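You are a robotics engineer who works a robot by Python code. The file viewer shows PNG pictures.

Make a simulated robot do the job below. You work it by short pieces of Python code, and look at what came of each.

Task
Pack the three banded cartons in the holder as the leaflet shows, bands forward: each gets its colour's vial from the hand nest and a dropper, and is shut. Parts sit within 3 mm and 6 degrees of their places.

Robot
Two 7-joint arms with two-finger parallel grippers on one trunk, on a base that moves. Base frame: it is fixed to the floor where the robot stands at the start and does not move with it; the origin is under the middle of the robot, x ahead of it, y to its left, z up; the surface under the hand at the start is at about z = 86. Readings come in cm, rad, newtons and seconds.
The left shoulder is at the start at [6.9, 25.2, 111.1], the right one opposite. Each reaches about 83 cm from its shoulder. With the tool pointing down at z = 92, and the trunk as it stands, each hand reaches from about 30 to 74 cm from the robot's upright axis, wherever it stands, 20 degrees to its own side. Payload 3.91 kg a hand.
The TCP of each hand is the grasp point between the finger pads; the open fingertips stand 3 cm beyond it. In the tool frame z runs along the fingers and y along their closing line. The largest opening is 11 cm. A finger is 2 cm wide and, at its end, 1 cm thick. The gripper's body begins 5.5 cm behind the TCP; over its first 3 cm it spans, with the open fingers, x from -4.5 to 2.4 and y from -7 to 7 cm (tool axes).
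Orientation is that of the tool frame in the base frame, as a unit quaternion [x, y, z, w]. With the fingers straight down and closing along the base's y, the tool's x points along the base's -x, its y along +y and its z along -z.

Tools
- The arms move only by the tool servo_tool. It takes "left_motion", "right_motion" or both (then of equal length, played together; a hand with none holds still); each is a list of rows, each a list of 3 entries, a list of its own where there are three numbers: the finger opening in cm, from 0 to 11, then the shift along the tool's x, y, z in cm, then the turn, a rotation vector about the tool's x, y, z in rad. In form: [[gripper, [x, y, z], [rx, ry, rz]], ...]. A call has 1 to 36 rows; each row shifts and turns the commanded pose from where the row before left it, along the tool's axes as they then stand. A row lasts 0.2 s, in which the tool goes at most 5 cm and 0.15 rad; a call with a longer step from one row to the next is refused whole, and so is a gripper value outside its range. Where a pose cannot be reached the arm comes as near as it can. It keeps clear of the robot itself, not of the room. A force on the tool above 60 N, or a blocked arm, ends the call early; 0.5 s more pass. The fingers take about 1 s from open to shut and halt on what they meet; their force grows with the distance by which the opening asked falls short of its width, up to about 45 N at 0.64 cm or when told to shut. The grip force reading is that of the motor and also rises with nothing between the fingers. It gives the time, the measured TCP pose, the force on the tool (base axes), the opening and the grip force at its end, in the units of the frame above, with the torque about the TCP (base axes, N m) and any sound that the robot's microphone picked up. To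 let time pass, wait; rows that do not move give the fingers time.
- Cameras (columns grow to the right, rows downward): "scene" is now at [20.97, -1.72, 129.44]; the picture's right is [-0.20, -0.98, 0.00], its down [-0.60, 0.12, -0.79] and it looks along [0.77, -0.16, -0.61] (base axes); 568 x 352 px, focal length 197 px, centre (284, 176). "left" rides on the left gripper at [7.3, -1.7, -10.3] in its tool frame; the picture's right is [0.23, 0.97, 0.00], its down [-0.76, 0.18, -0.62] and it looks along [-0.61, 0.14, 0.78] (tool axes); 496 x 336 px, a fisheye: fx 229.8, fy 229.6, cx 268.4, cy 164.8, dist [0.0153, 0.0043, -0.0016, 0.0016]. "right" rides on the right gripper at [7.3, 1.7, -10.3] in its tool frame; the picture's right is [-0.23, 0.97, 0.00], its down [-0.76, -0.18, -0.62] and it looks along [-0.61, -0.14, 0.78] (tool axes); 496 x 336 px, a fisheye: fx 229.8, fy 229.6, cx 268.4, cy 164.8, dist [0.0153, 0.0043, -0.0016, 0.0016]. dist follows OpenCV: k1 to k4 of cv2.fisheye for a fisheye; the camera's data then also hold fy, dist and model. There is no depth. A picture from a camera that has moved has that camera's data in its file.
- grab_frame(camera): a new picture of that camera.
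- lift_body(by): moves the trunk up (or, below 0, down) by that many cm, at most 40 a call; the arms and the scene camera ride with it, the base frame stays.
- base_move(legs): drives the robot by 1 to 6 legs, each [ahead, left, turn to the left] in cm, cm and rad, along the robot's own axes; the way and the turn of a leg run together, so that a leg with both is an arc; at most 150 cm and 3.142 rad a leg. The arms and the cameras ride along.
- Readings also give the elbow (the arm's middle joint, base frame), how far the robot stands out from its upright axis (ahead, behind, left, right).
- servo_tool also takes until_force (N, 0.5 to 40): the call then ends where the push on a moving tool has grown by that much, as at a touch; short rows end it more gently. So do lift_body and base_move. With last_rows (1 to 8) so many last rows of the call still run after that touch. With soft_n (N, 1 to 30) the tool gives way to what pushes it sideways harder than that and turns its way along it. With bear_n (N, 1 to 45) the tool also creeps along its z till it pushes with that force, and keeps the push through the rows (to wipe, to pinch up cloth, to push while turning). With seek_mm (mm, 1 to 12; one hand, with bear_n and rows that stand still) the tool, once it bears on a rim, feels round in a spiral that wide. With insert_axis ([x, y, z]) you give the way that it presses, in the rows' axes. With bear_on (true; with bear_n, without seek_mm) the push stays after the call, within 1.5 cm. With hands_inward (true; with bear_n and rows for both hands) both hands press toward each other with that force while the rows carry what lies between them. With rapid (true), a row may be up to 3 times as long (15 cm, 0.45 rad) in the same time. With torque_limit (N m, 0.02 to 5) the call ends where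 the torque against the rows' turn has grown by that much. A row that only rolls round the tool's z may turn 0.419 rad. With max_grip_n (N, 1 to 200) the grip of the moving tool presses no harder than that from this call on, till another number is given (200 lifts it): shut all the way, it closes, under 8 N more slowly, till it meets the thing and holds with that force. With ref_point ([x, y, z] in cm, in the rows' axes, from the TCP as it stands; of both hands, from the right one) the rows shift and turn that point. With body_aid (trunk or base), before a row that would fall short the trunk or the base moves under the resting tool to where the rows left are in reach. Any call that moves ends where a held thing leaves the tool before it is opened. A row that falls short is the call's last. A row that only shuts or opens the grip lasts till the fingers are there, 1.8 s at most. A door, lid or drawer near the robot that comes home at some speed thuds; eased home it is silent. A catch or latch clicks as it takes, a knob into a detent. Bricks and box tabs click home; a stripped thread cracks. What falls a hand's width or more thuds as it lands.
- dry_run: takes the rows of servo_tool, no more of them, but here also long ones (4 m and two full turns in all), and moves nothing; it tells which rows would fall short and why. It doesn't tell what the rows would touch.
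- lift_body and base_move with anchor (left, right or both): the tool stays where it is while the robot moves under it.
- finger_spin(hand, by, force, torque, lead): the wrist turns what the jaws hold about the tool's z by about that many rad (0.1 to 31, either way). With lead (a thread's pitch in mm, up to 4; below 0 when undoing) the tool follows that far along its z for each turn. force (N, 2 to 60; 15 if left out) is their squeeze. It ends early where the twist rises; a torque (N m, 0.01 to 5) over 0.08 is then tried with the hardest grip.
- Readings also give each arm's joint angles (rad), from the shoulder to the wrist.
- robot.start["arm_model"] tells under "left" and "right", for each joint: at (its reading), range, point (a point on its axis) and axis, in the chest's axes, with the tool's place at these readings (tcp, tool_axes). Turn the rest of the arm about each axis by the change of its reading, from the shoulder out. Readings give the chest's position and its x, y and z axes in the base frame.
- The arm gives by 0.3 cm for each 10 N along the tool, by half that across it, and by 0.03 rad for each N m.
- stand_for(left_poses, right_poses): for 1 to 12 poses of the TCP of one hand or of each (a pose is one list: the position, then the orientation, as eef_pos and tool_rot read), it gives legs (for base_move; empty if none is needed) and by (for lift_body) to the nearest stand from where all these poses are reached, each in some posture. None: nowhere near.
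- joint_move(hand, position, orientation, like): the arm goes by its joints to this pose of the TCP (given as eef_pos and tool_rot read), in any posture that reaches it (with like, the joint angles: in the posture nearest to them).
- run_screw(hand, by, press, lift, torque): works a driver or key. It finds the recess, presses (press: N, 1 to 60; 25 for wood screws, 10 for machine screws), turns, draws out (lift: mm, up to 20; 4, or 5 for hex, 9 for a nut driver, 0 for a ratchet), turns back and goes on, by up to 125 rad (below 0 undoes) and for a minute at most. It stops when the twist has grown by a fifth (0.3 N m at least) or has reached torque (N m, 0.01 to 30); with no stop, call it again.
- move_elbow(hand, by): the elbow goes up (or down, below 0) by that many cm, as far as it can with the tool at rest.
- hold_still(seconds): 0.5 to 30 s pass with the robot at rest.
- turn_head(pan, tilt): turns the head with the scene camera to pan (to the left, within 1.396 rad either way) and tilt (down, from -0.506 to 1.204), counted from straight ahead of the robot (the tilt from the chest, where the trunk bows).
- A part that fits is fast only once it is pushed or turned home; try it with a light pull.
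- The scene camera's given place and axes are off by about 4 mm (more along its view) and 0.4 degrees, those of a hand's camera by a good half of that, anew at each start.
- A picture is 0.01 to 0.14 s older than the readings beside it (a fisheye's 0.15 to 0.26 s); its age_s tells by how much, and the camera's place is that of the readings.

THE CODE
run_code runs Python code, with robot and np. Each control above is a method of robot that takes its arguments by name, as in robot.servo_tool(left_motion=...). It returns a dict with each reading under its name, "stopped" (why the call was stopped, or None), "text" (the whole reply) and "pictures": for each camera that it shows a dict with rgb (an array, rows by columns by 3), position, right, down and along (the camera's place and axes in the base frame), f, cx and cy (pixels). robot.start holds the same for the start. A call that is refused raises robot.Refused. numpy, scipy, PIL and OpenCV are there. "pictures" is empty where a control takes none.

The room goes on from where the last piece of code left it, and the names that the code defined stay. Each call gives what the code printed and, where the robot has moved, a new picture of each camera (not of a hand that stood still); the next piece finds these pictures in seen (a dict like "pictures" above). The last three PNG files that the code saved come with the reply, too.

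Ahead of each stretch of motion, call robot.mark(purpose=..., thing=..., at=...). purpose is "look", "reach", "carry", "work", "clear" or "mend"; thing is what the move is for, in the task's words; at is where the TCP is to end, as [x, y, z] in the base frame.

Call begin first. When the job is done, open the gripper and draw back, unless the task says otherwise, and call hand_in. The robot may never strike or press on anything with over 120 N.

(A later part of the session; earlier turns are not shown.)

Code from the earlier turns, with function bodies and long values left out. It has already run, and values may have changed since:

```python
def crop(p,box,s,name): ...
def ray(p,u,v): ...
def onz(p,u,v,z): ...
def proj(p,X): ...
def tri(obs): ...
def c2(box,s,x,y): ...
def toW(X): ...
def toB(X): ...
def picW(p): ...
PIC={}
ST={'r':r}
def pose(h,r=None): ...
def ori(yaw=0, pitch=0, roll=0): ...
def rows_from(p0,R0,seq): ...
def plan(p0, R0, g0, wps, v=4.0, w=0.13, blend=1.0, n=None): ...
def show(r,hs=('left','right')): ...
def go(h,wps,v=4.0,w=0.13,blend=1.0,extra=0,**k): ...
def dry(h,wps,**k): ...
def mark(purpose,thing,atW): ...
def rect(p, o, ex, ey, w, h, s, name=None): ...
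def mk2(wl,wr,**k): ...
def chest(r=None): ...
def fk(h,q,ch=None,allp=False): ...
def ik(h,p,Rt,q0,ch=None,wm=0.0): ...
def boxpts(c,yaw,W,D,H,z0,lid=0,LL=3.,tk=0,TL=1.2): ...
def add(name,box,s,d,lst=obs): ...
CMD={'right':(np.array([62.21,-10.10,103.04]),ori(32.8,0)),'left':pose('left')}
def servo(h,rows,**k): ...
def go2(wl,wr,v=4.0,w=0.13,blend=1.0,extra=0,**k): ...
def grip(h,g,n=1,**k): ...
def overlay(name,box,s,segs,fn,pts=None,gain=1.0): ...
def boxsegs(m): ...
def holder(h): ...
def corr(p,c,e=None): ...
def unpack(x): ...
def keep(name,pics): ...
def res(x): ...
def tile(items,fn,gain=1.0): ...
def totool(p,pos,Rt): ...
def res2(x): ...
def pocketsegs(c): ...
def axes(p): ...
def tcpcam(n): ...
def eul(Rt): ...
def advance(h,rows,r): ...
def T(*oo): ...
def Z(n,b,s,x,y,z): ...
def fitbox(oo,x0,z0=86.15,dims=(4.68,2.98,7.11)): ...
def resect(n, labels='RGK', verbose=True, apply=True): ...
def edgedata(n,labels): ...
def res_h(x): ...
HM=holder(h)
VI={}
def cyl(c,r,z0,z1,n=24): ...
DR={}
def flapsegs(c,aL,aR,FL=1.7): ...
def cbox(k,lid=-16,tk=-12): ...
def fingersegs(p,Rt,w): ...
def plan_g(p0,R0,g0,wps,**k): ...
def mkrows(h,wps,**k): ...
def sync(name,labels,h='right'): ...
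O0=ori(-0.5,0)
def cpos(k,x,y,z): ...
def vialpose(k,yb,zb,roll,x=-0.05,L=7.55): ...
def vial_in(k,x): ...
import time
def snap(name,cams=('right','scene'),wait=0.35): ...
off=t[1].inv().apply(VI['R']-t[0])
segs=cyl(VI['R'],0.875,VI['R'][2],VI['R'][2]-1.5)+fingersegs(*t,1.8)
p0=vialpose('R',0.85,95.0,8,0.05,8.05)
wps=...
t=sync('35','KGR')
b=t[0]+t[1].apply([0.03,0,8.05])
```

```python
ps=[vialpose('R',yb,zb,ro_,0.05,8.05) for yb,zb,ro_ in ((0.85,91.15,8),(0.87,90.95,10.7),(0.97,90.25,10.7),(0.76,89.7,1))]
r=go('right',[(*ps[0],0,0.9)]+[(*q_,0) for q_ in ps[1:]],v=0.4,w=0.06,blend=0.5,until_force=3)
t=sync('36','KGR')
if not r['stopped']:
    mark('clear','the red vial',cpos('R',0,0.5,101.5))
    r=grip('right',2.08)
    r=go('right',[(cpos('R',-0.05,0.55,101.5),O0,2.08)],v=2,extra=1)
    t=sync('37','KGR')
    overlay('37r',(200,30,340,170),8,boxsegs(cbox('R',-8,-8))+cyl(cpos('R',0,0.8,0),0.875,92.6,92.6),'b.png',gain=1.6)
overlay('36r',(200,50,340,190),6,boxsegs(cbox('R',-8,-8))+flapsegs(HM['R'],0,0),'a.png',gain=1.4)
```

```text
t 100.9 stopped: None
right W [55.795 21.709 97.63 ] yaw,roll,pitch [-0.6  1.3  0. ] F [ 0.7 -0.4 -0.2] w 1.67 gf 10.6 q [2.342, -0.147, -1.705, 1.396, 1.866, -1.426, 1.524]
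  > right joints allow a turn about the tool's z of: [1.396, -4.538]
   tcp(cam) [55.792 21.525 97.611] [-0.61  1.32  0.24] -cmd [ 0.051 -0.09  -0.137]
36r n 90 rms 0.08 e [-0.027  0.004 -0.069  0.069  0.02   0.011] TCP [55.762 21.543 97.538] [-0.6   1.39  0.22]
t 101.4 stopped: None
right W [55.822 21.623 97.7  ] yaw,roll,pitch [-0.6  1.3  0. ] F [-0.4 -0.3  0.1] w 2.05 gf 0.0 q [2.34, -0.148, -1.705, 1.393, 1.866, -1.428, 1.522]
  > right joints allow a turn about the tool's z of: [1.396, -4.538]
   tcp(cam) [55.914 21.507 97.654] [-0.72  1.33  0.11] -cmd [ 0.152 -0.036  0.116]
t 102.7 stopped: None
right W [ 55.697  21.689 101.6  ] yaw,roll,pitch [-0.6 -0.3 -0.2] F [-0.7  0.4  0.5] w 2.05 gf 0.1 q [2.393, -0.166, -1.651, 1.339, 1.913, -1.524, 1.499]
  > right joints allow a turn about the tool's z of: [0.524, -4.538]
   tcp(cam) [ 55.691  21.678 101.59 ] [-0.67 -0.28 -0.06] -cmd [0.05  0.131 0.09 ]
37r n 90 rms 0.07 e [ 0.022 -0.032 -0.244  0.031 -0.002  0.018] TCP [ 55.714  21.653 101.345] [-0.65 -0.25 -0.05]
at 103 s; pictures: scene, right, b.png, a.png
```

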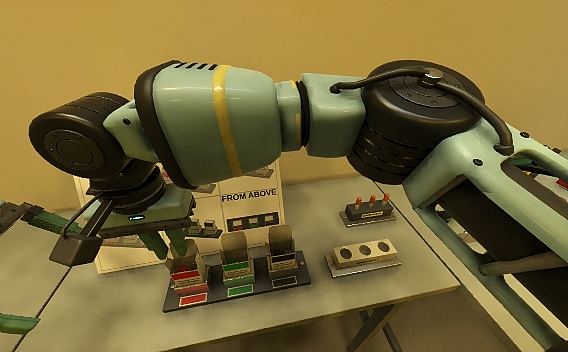

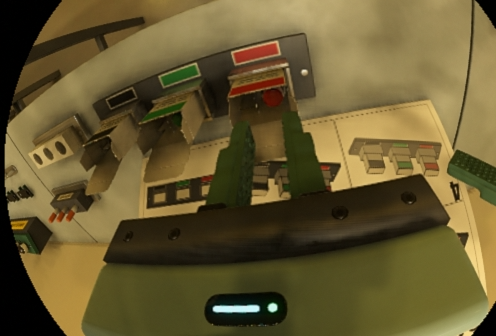

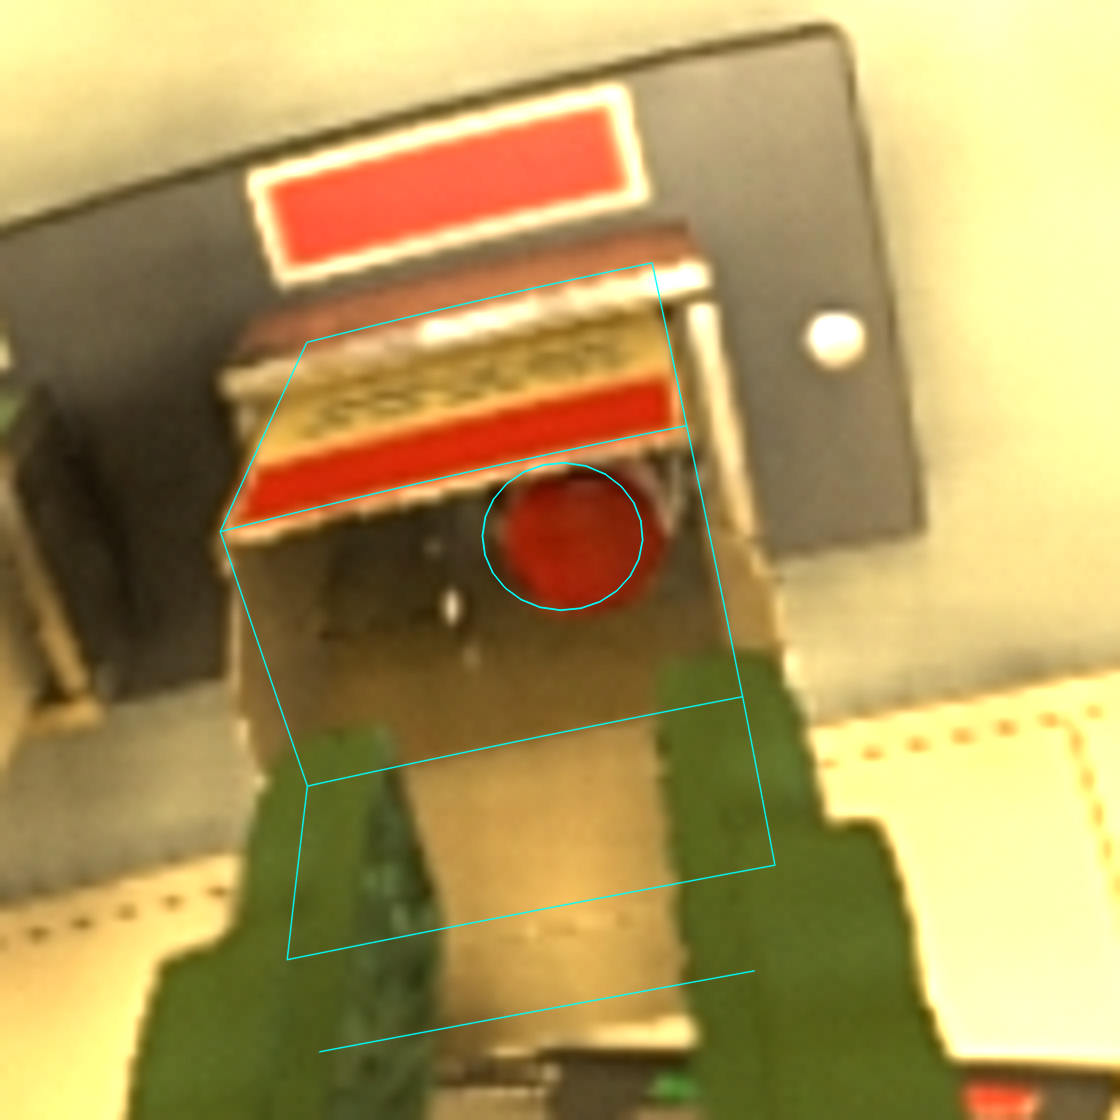

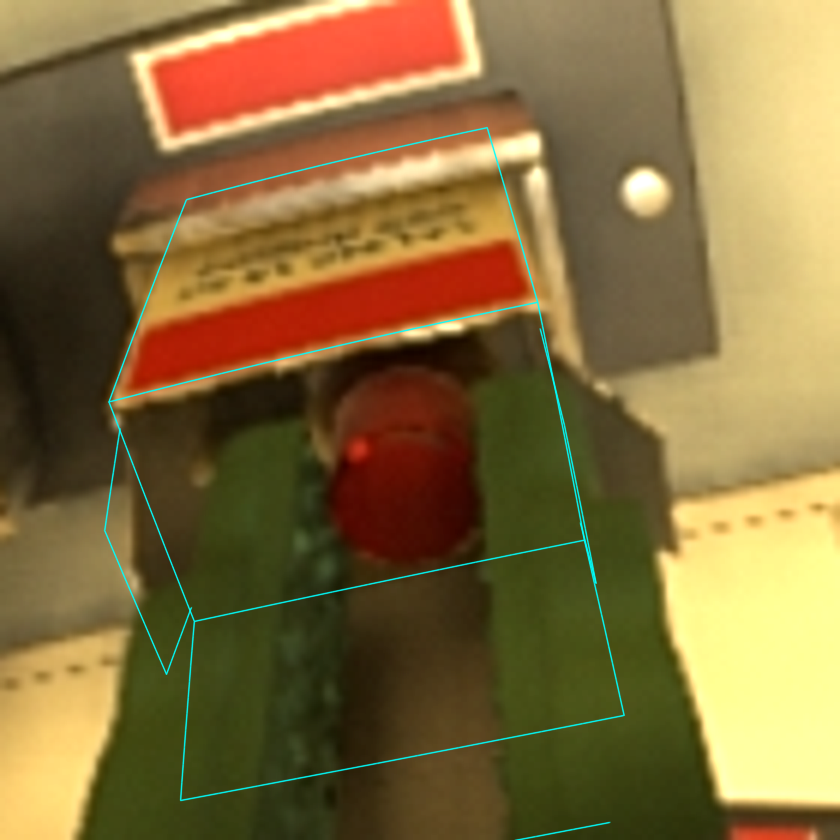

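```python
CMD['right']=(np.array([55.70,21.66,101.57]),CMD['right'][1])
def get_dropper(i,name):
    d=DR[i];mark('reach','a dropper',[d[0],d[1],95.6])
    p=CMD['right'][0]
    wps=[([55.3,min(p[1]-3,-3),101.8],O0,2.8),([d[0],d[1],99.5],O0,2.8),([d[0],d[1],95.58],O0,2.8,1.8)]
    r=go('right',wps)
    r=grip('right',0,max_grip_n=6)
    snap(name,('right',));t=tcpcam(name+'r');p2=pose('right')[0]
    t=((t[0]+p2)/2,t[1]);CMD['right']=t
    print('top in hand',t[1].inv().apply(d-t[0]))
    overlay(name+'r',(220,70,320,170),9,cyl(d,0.55,d[2]-0.2,d[2]-2.1)+fingersegs(*t,1.1),'a.png',gain=1.2)
get_dropper(1,'38')
```

```text
t 106.0 stopped: None
right W [ 66.39  -19.632  95.75 ] yaw,roll,pitch [-0.3 -0.  -0.2] F [-0.3  0.2 -0.3] w 2.76 gf 0.0 q [2.306, 0.853, -1.775, 1.696, 1.717, -1.524, 0.833]
  > right joints allow a turn about the tool's z of: [2.094, -3.84]
   tcp(cam) [ 66.36  -19.7    95.712] [-0.2  -0.01  0.02] -cmd [ 0.009 -0.102  0.132]
t 108.1 stopped: None
right W [ 66.419 -19.624  95.74 ] yaw,roll,pitch [-0.3 -0.  -0.1] F [ 0.1  0.7 -0.5] w 1.15 gf 6.2 q [2.304, 0.853, -1.775, 1.695, 1.716, -1.524, 0.833]
  > right joints allow a turn about the tool's z of: [2.094, -3.84]
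   tcp(cam) [ 66.383 -19.693  95.705] [-0.2  -0.01  0.05] -cmd [ 0.032 -0.095  0.125]
top in hand [0.052 0.061 2.269]
at 108 s; pictures: scene, right, a.png
```

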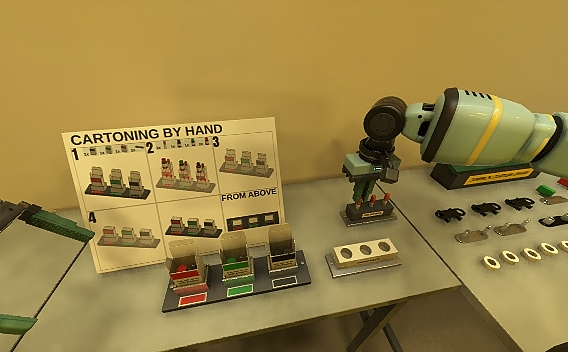

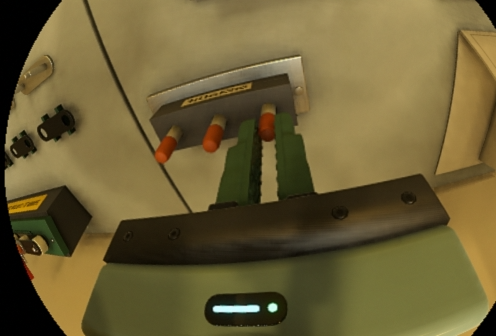

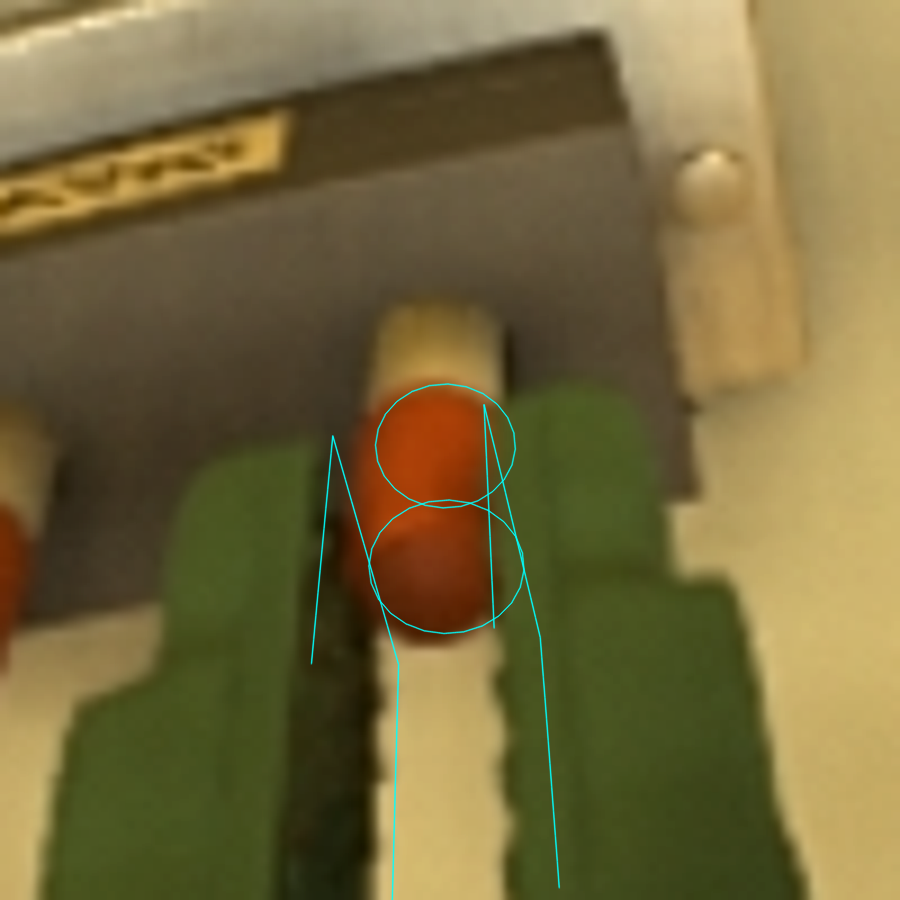

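```python
def carry_dropper(k,name,x=0.05):
    mark('carry','a dropper',cpos(k,x,-1.52,99.25))
    p=CMD['right'][0]
    wps=[([p[0],p[1],100.5],O0,0,2),([62,p[1]+5,105.8],O0,0)]
    if k!='K': wps+=[([55.3,-1,105.9],O0,0)]
    wps+=[(cpos(k,x-0.1,-1.4,105.8),O0,0),(cpos(k,x,-1.5,103.7),O0,0,1.0)]
    r=go('right',wps,extra=2)
    return sync(name,'KGR')
t=carry_dropper('K','39');snap('39',('scene','left'))
def cellsegs(k,z=92.05):
    pts=[cpos(k,a,b,z) for a,b in ((-1.45,-0.7),(1.45,-0.7))];o=[tuple(pts)]
    for a in (-0.72,0.72): o.append((cpos(k,a,-0.7,z),cpos(k,a,-2.3,z)))
    return o
b=t[0]+t[1].apply([0.05,0,8.7]);print('bottom',b-cpos('K',0,0,94.25))
overlay('39r',(220,50,330,160),10,boxsegs(cbox('K',-8,-8))+cellsegs('K')+cyl(b,0.55,b[2],b[2]),'a.png',gain=1.6)
tile([('39s',(250,190,320,290),10)],'b.png',1.3)
```

```text
t 111.2 stopped: None
right W [ 55.708   1.66  103.61 ] yaw,roll,pitch [-0.6 -0.  -0.1] F [-0.2  0.2 -0.2] w 1.15 gf 6.4 q [2.466, 0.436, -1.67, 1.895, 1.932, -1.525, 1.45]
  > right joints allow a turn about the tool's z of: [1.745, -4.538]
   tcp(cam) [ 55.742   1.627 103.546] [-0.68 -0.02  0.05] -cmd [ 0.169  0.134 -0.154]
39r n 90 rms 0.07 e [-0.004  0.02  -0.007  0.004  0.005  0.033] TCP [ 55.738   1.652 103.538] [-0.65 -0.02  0.05]
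bottom [ 0.159 -1.343  0.588]
at 111 s; pictures: scene, right, a.png, b.png
```

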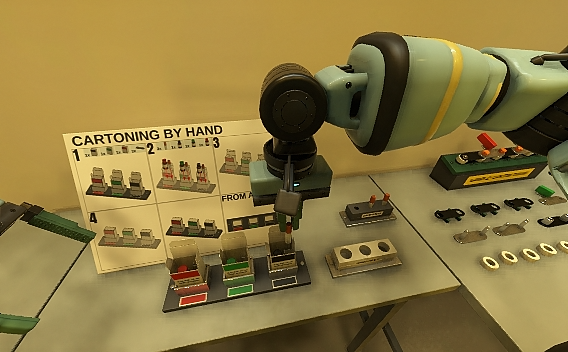

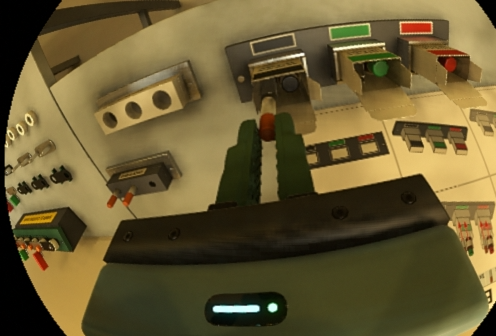

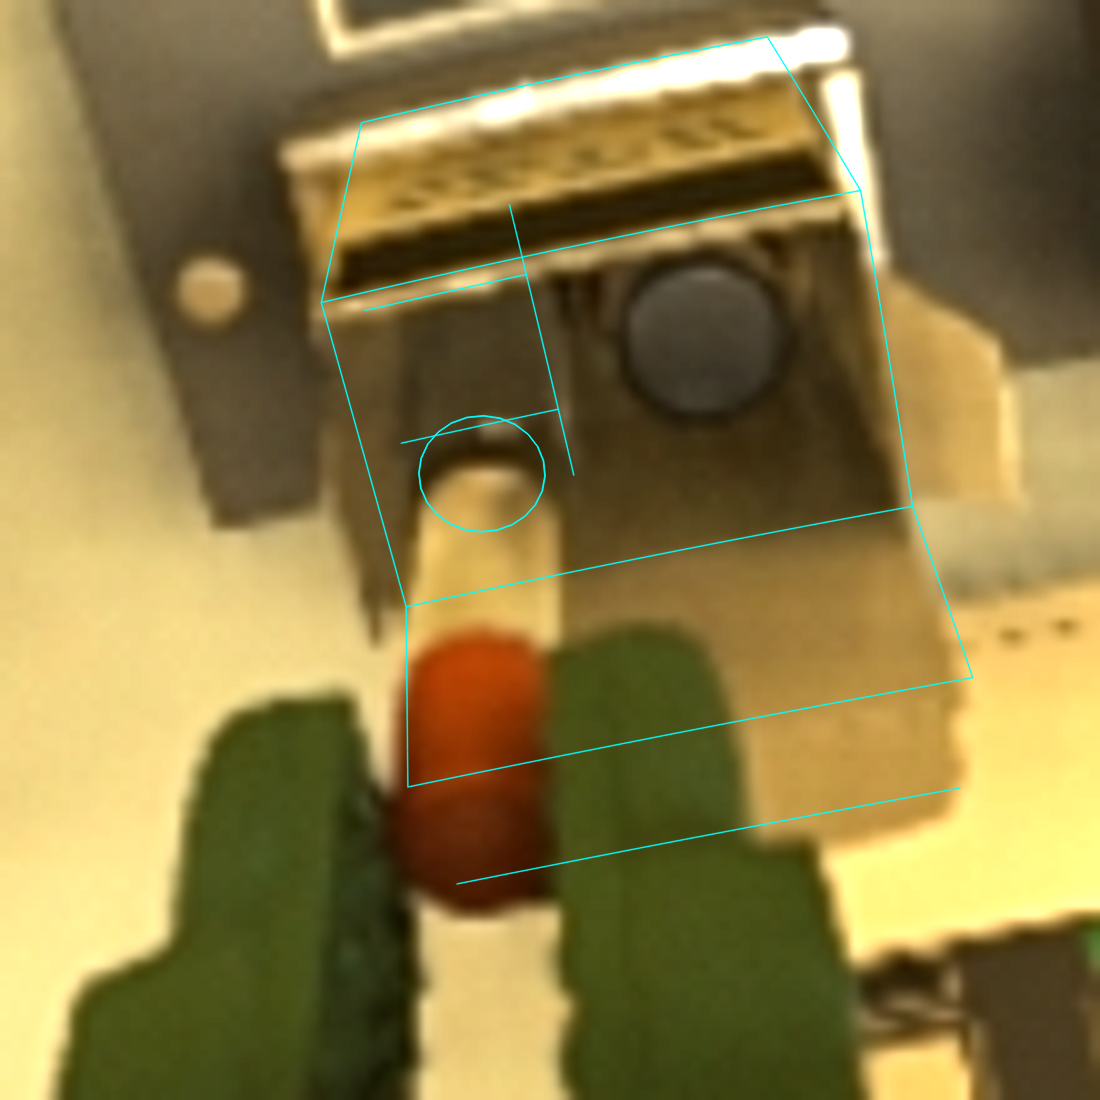

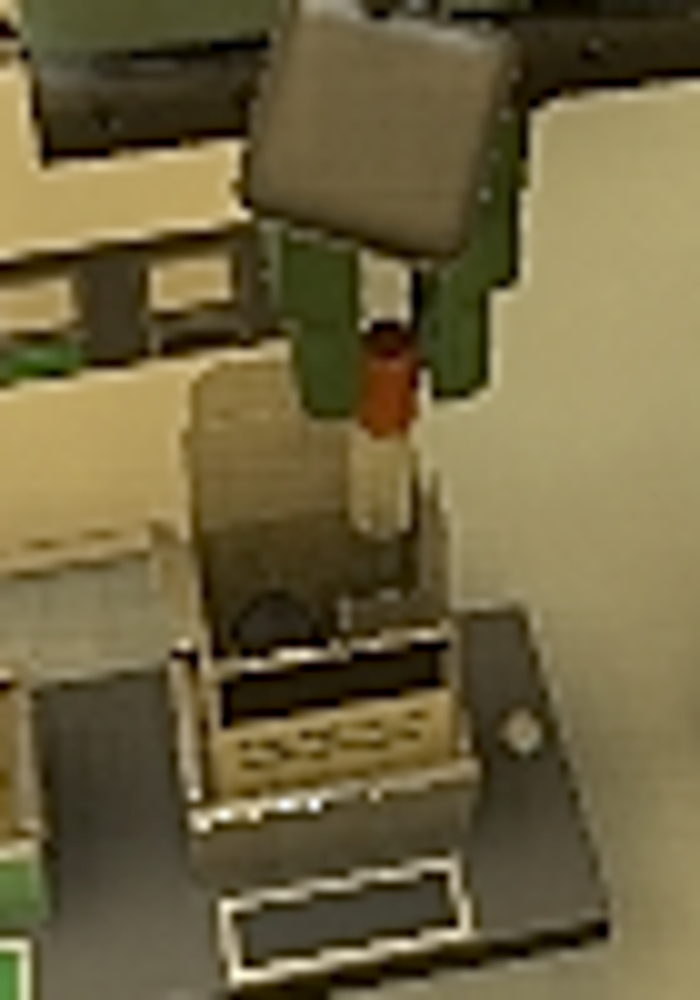

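```python
p=PIC['39r'];d=ray(p,*c2((220,50),10,490,465));print('bottom front',p['position']+d*((t[0][0]-0.5)-p['position'][0])/d[0],'top',t[0][2]-2.27)
resect('39l','RG')
def tube(t,L=7.75,x=0.0):
    o=[]
    for dx in (-0.55,0.55): o.append((t[0]+t[1].apply([x+dx,0,2.3]),t[0]+t[1].apply([x+dx,0,L])))
    return o
overlay('39l',(225,140,285,205),16,tube(t)+fingersegs(*t,3.1),'a.png',gain=1.0)
tile([('39l',(225,140,285,205),16)],'b.png',1.0)
```

```text
bottom front [55.238  1.834 95.878] top 101.26808186169458
39l n 57 rms 0.2 e [ 0.057  0.053 -0.029  0.024 -0.026  0.077] TCP [ 52.763  35.739 104.026] [-90.18  -0.04  35.04]
at 111 s; pictures: a.png, b.png
```

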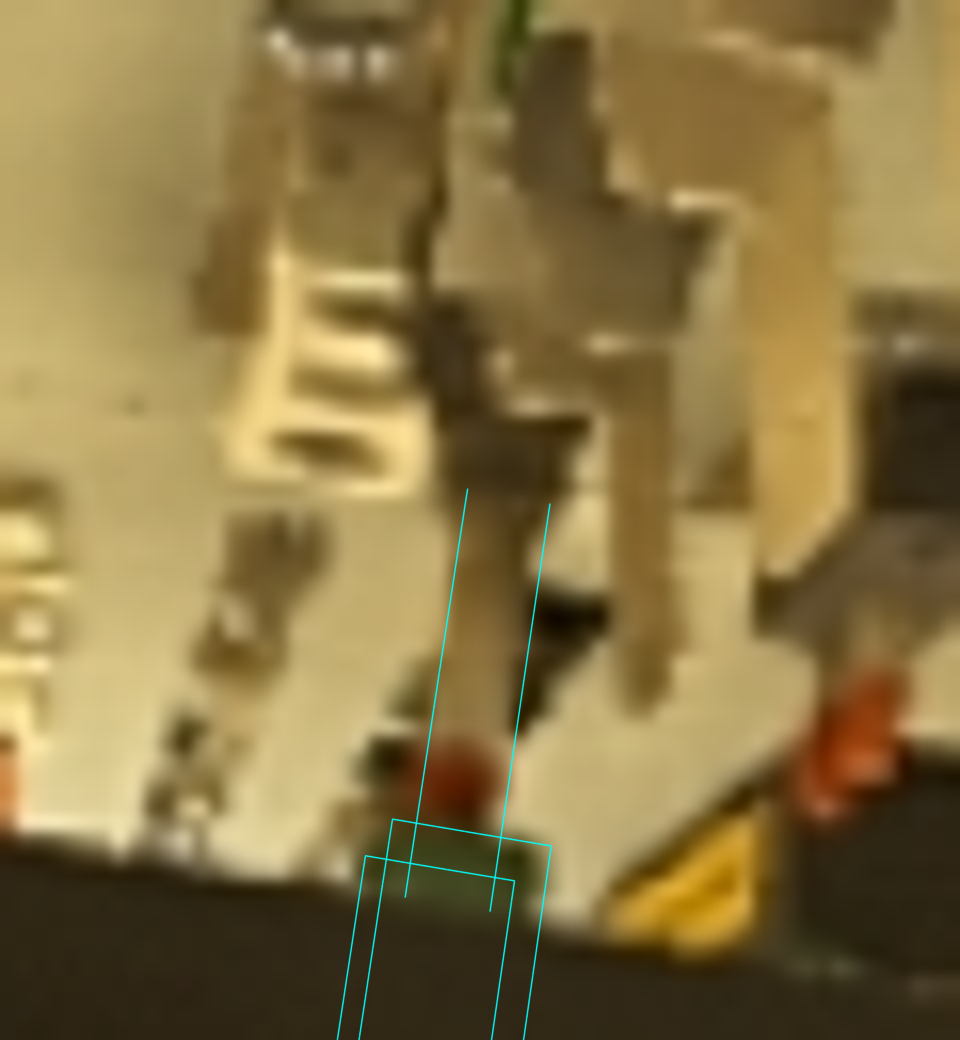

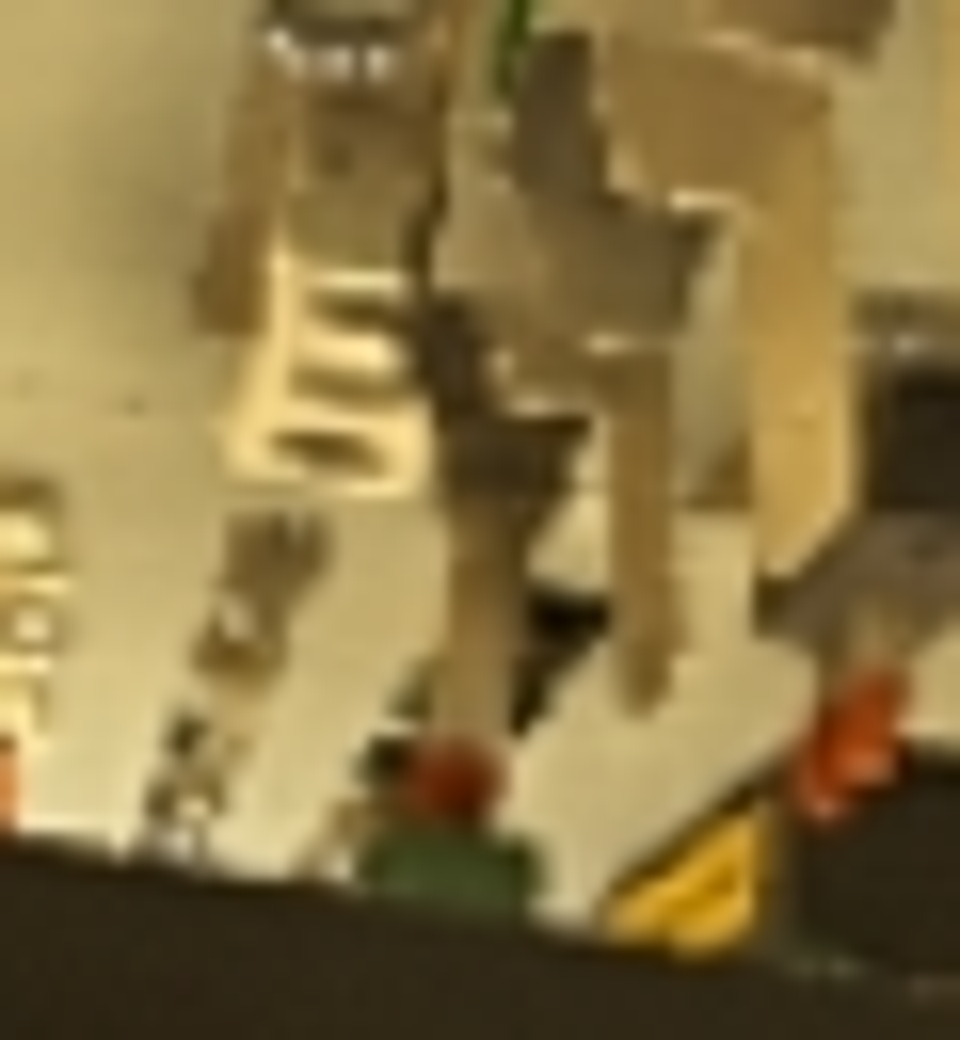

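```python
def lower_dropper(k,name,x=0.04,y=-1.48):
    r=go('right',[(cpos(k,x,y,101.5),O0,0,1.2),(cpos(k,x,y,99.2),O0,0,0.7)],blend=0.6,until_force=2.5,extra=1)
    t=sync(name,'KGR');b=t[0]+t[1].apply([0,0,7.75]);print('bottom',b-cpos(k,0,0,94.25))
    overlay(name+'r',(220,70,330,170),10,boxsegs(cbox(k,-8,-8))+cellsegs(k)+cyl(b,0.55,b[2],b[2]),'a.png',gain=1.8)
    return r,t
r,t=lower_dropper('K','40');snap('40',('scene',));tile([('40s',(250,190,320,290),10)],'b.png',1.5)
```

```text
t 113.5 stopped: None
right W [55.529  1.563 99.32 ] yaw,roll,pitch [-0.6 -0.1 -0.1] F [-0.1  0.1  0.4] w 1.15 gf 6.3 q [2.4, 0.443, -1.73, 1.946, 1.845, -1.454, 1.48]
  > right joints allow a turn about the tool's z of: [1.745, -4.538]
   tcp(cam) [55.597  1.437 99.162] [-0.66 -0.03  0.02] -cmd [ 0.033 -0.076 -0.038]
40r n 90 rms 0.07 e [-0.049 -0.01   0.012 -0.007  0.027  0.032] TCP [55.544  1.43  99.171] [-0.63 -0.04 -0.01]
bottom [ 0.007 -1.568 -2.829]
at 114 s; pictures: scene, right, a.png, b.png
```

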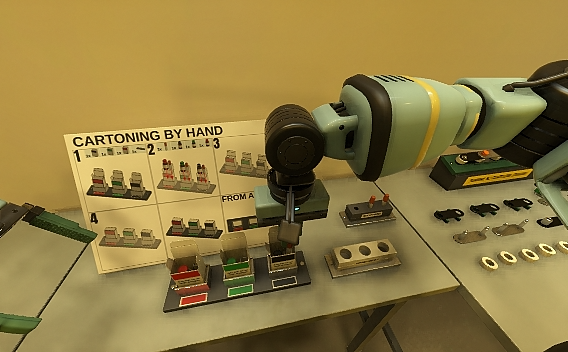

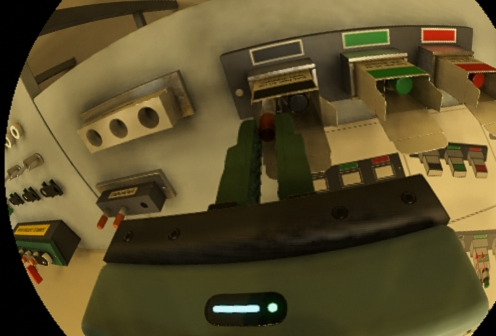

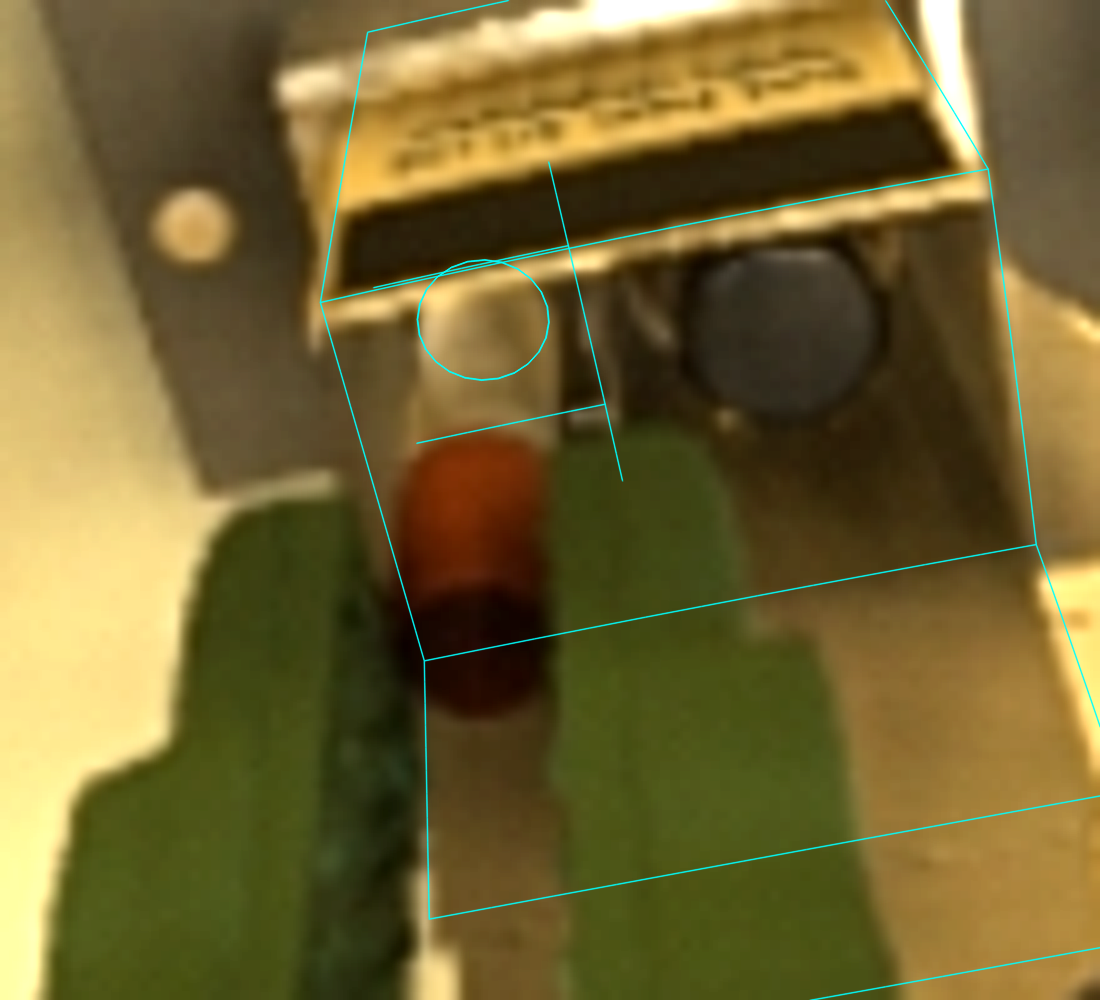

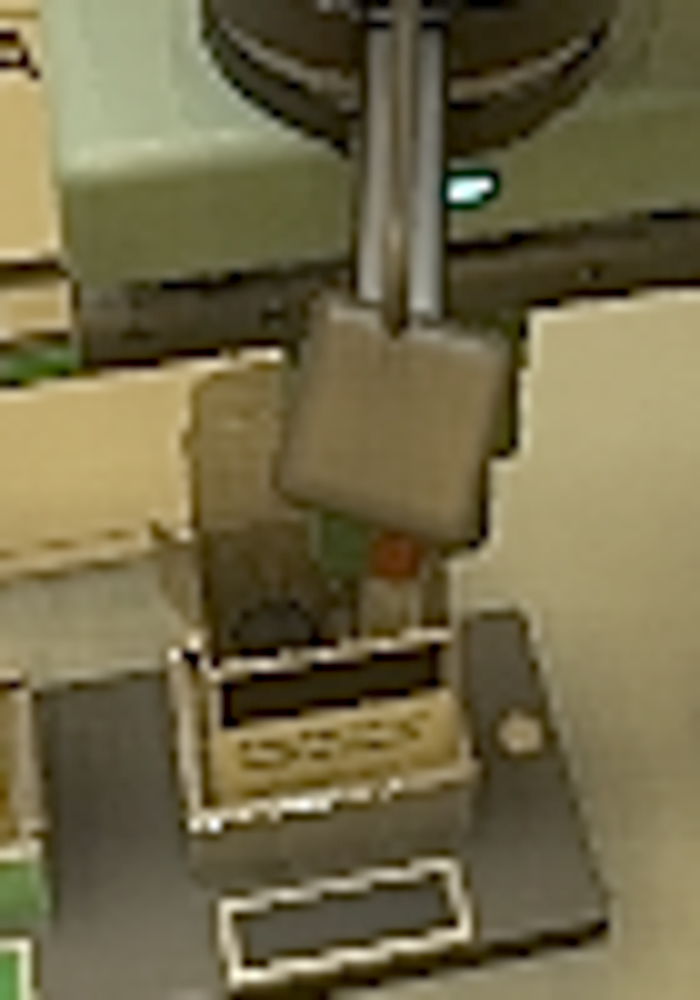

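```python
def release_dropper(k,name):
    mark('clear','a dropper',cpos(k,0,-1.5,101.5))
    r=grip('right',1.55)
    r=go('right',[(cpos(k,0,-1.5,101.5),O0,2.8)],v=1.5,extra=2)
    t=sync(name,'KGR')
    overlay(name+'r',(220,50,330,150),10,boxsegs(cbox(k,-8,-8))+cellsegs(k)+cyl(cpos(k,0,-1.5,0),0.55,92.5,92.5),'a.png',gain=1.6)
    return t
t=release_dropper('K','41')
```

```text
t 114.1 stopped: None
right W [55.532  1.553 99.32 ] yaw,roll,pitch [-0.6 -0.1 -0.1] F [ 0.5 -0.8  0.3] w 1.52 gf 0.2 q [2.4, 0.443, -1.728, 1.946, 1.845, -1.454, 1.48]
  > right joints allow a turn about the tool's z of: [1.745, -4.538]
   tcp(cam) [55.6    1.427 99.172] [-0.67 -0.03  0.02] -cmd [ 0.056 -0.003  0.002]
t 115.2 stopped: None
right W [ 55.579   1.432 101.56 ] yaw,roll,pitch [-0.6  0.  -0. ] F [ 0.  -0.4 -0.1] w 2.81 gf 0.0 q [2.429, 0.445, -1.695, 1.93, 1.887, -1.492, 1.471]
  > right joints allow a turn about the tool's z of: [1.745, -4.538]
   tcp(cam) [ 55.595   1.4   101.458] [-0.72 -0.    0.08] -cmd [ 0.071 -0.093 -0.042]
41r n 90 rms 0.07 e [-0.115  0.022 -0.025  0.     0.056  0.106] TCP [ 55.473   1.436 101.426] [-0.62 -0.    0.02]
at 115 s; pictures: scene, right, a.png
```

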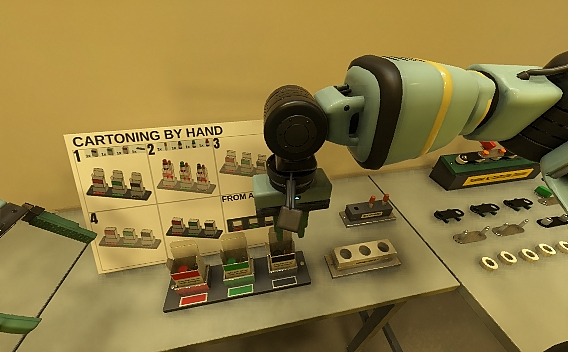

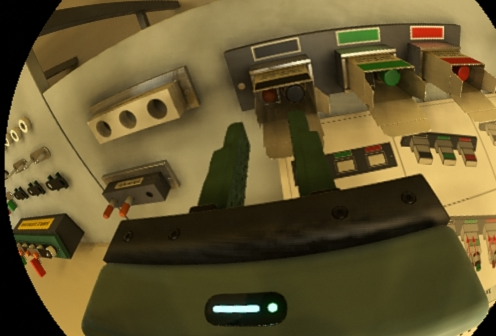

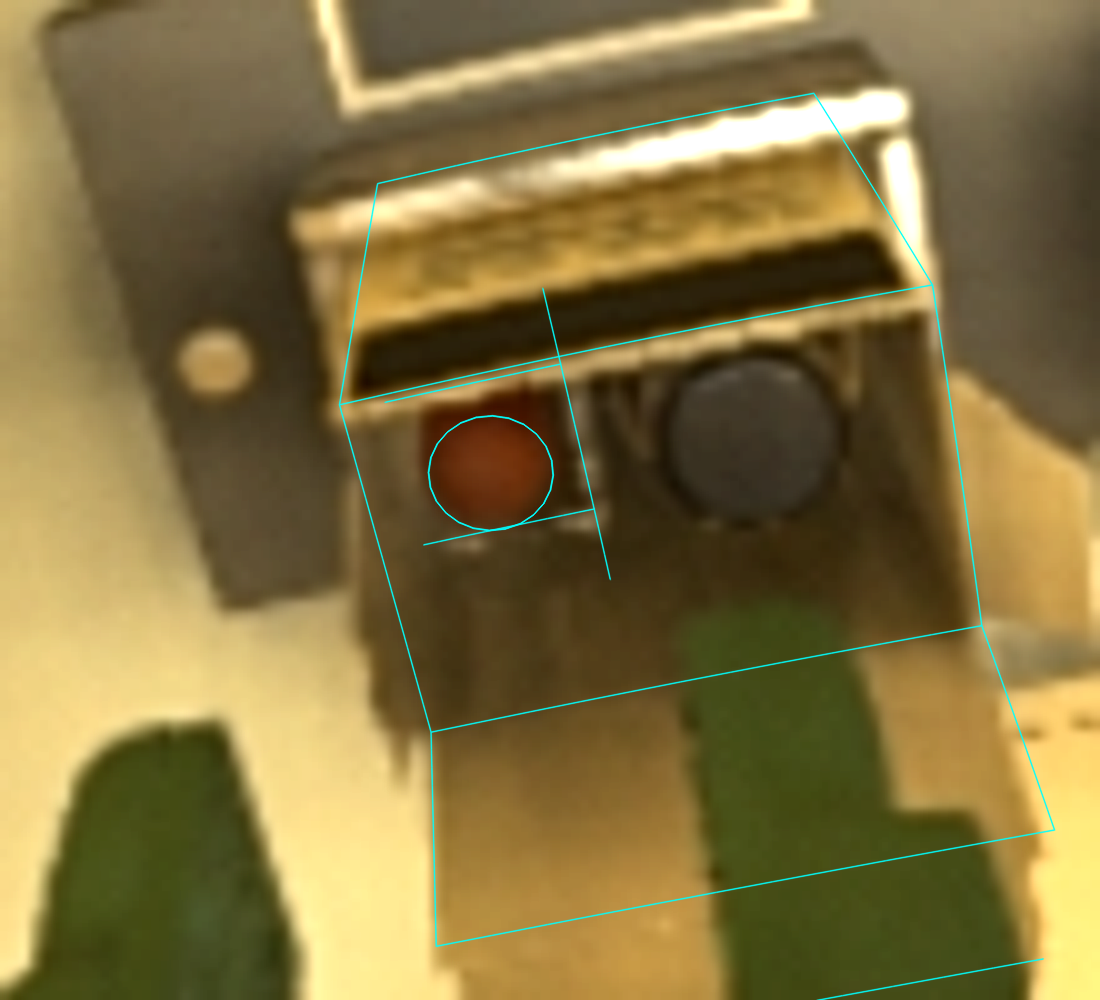

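```python
get_dropper(2,'42')
import shutil;shutil.copy('a.png','c.png')
if 1.0<ST['r']['right_gripper_width']<1.3:
    t=carry_dropper('G','43')
    b=t[0]+t[1].apply([0.0,0,7.75]);print('bottom',b-cpos('G',0,0,94.25))
    overlay('43r',(220,50,330,160),10,boxsegs(cbox('G',-8,-8))+cellsegs('G')+cyl(b,0.55,b[2],b[2]),'a.png',gain=1.6)
```

```text
t 117.8 stopped: None
right W [ 66.221 -23.44   95.77 ] yaw,roll,pitch [-0.1 -0.  -0.2] F [ 0.3 -0.9  0. ] w 2.81 gf 0.1 q [2.328, 0.93, -1.81, 1.688, 1.717, -1.522, 0.745]
  > right joints allow a turn about the tool's z of: [2.269, -3.665]
   tcp(cam) [ 66.177 -23.556  95.681] [-0.09 -0.09  0.08] -cmd [-0.143  0.061  0.101]
t 119.3 stopped: None
right W [ 66.208 -23.433  95.77 ] yaw,roll,pitch [-0.1 -0.  -0.2] F [ 0.2  0.5 -0.1] w 1.1 gf 11.6 q [2.328, 0.93, -1.81, 1.688, 1.717, -1.522, 0.745]
  > right joints allow a turn about the tool's z of: [2.269, -3.665]
   tcp(cam) [ 66.158 -23.553  95.684] [-0.09 -0.09  0.1 ] -cmd [-0.162  0.064  0.104]
top in hand [-0.133 -0.12   2.275]
t 123.0 stopped: None
right W [ 55.995  10.671 103.84 ] yaw,roll,pitch [-0.6  0.  -0.6] F [ 0.7 -0.3  0.4] w 1.09 gf 6.0 q [2.475, 0.168, -1.676, 1.672, 1.972, -1.499, 1.485]
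  > right joints allow a turn about the tool's z of: [1.745, -4.538]
   tcp(cam) [ 56.033  10.758 103.762] [-0.65  0.16 -0.49] -cmd [0.384 0.264 0.062]
43r n 90 rms 0.07 e [-0.005 -0.092 -0.022 -0.067  0.007  0.051] TCP [ 56.028  10.66  103.741] [-0.6   0.09 -0.49]
bottom [ 0.35  -1.322  1.741]
at 123 s; pictures: scene, right, c.png, a.png
```

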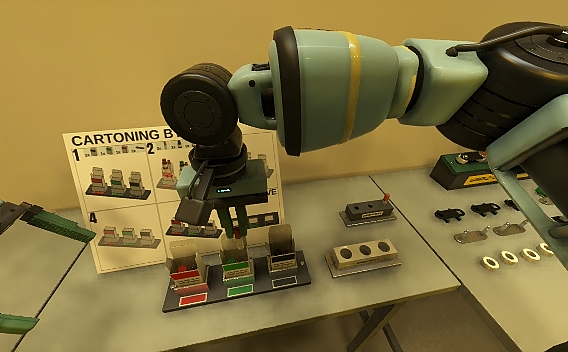

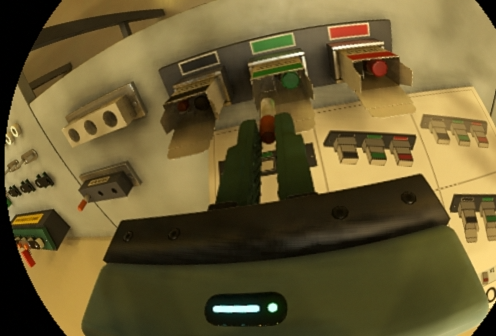

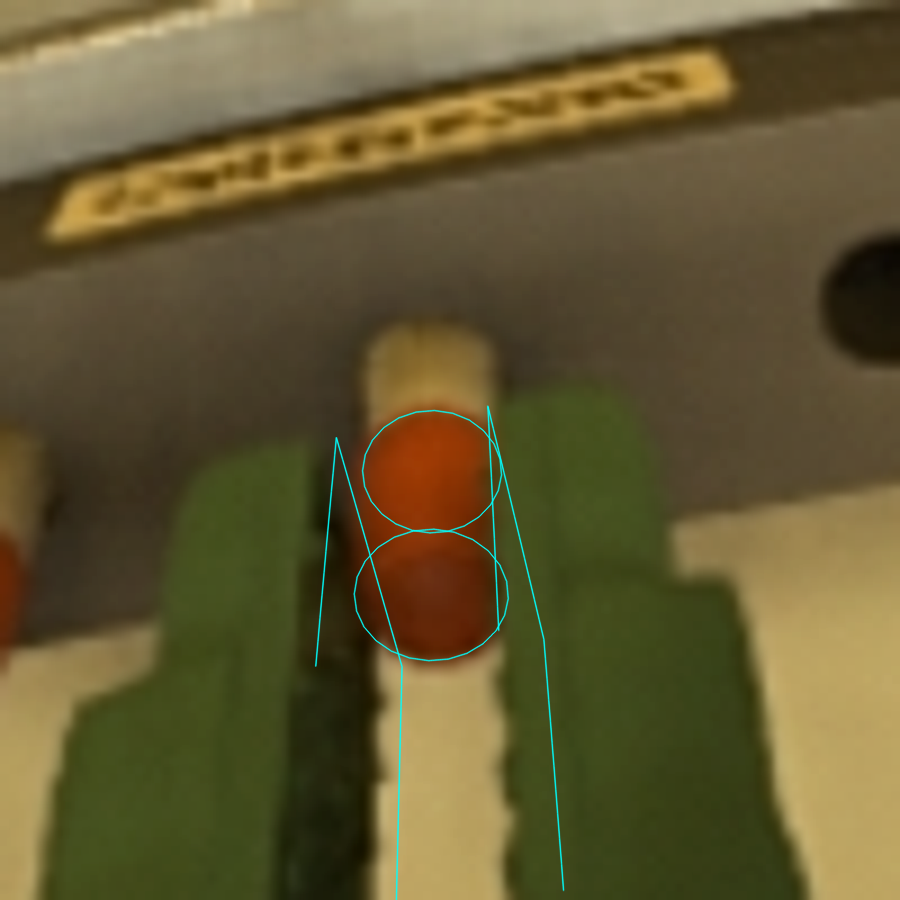

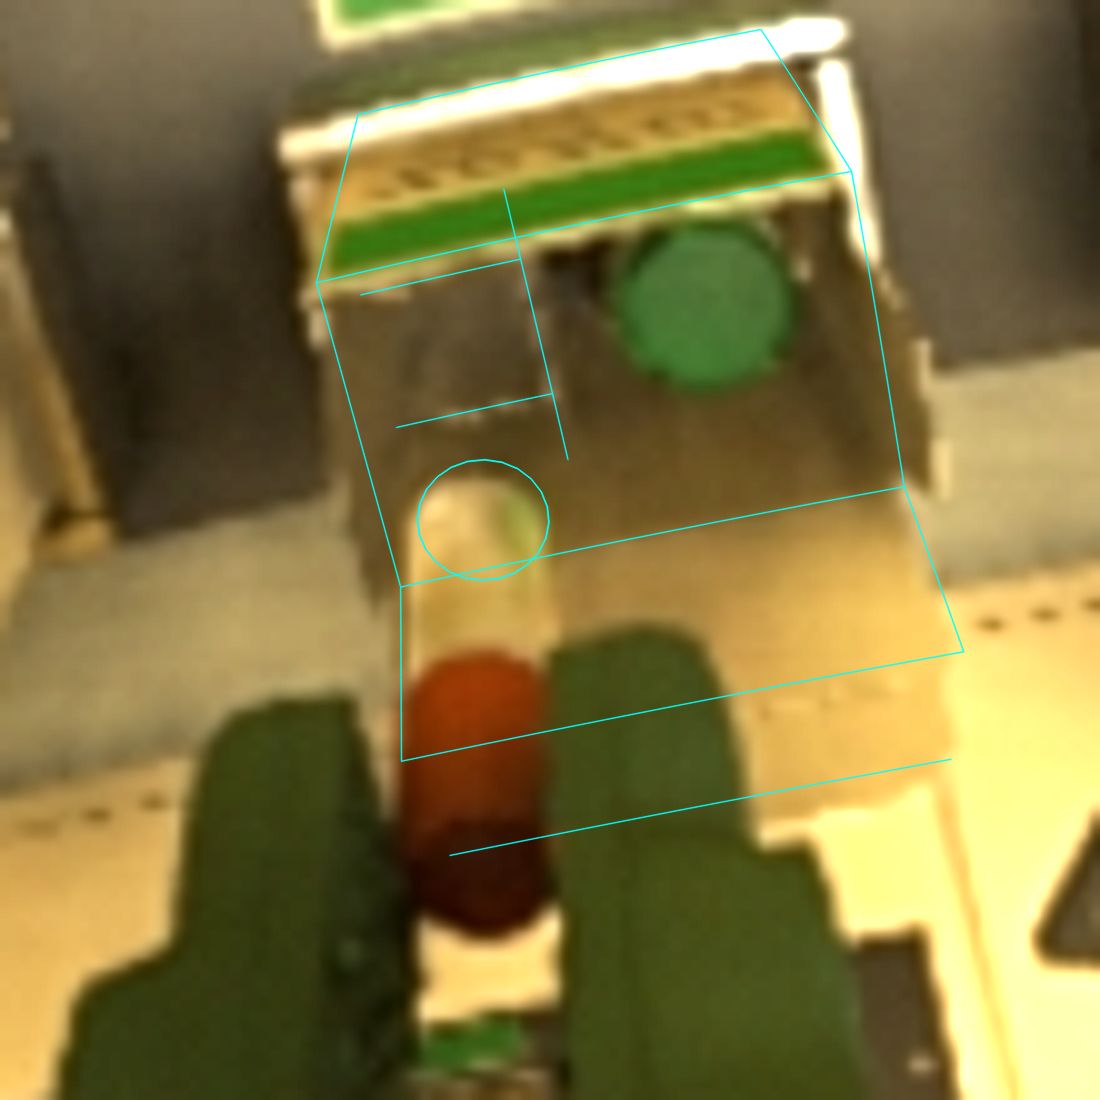

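```python
r,t=lower_dropper('G','44',x=-0.07,y=-1.47)
```

```text
t 125.2 stopped: None
right W [55.462 10.329 99.25 ] yaw,roll,pitch [-0.6  0.1 -0.2] F [ 0.1  0.4 -0.3] w 1.09 gf 5.8 q [2.41, 0.176, -1.724, 1.745, 1.887, -1.429, 1.538]
  > right joints allow a turn about the tool's z of: [1.92, -4.538]
   tcp(cam) [55.591 10.442 99.245] [-0.65 -0.1   0.03] -cmd [ 0.062 -0.084  0.045]
44r n 90 rms 0.09 e [-0.106 -0.039  0.129 -0.017  0.038  0.034] TCP [55.479 10.404 99.37 ] [-0.62 -0.12 -0.01]
bottom [-0.134 -1.606 -2.63 ]
at 125 s; pictures: scene, right, a.png
```

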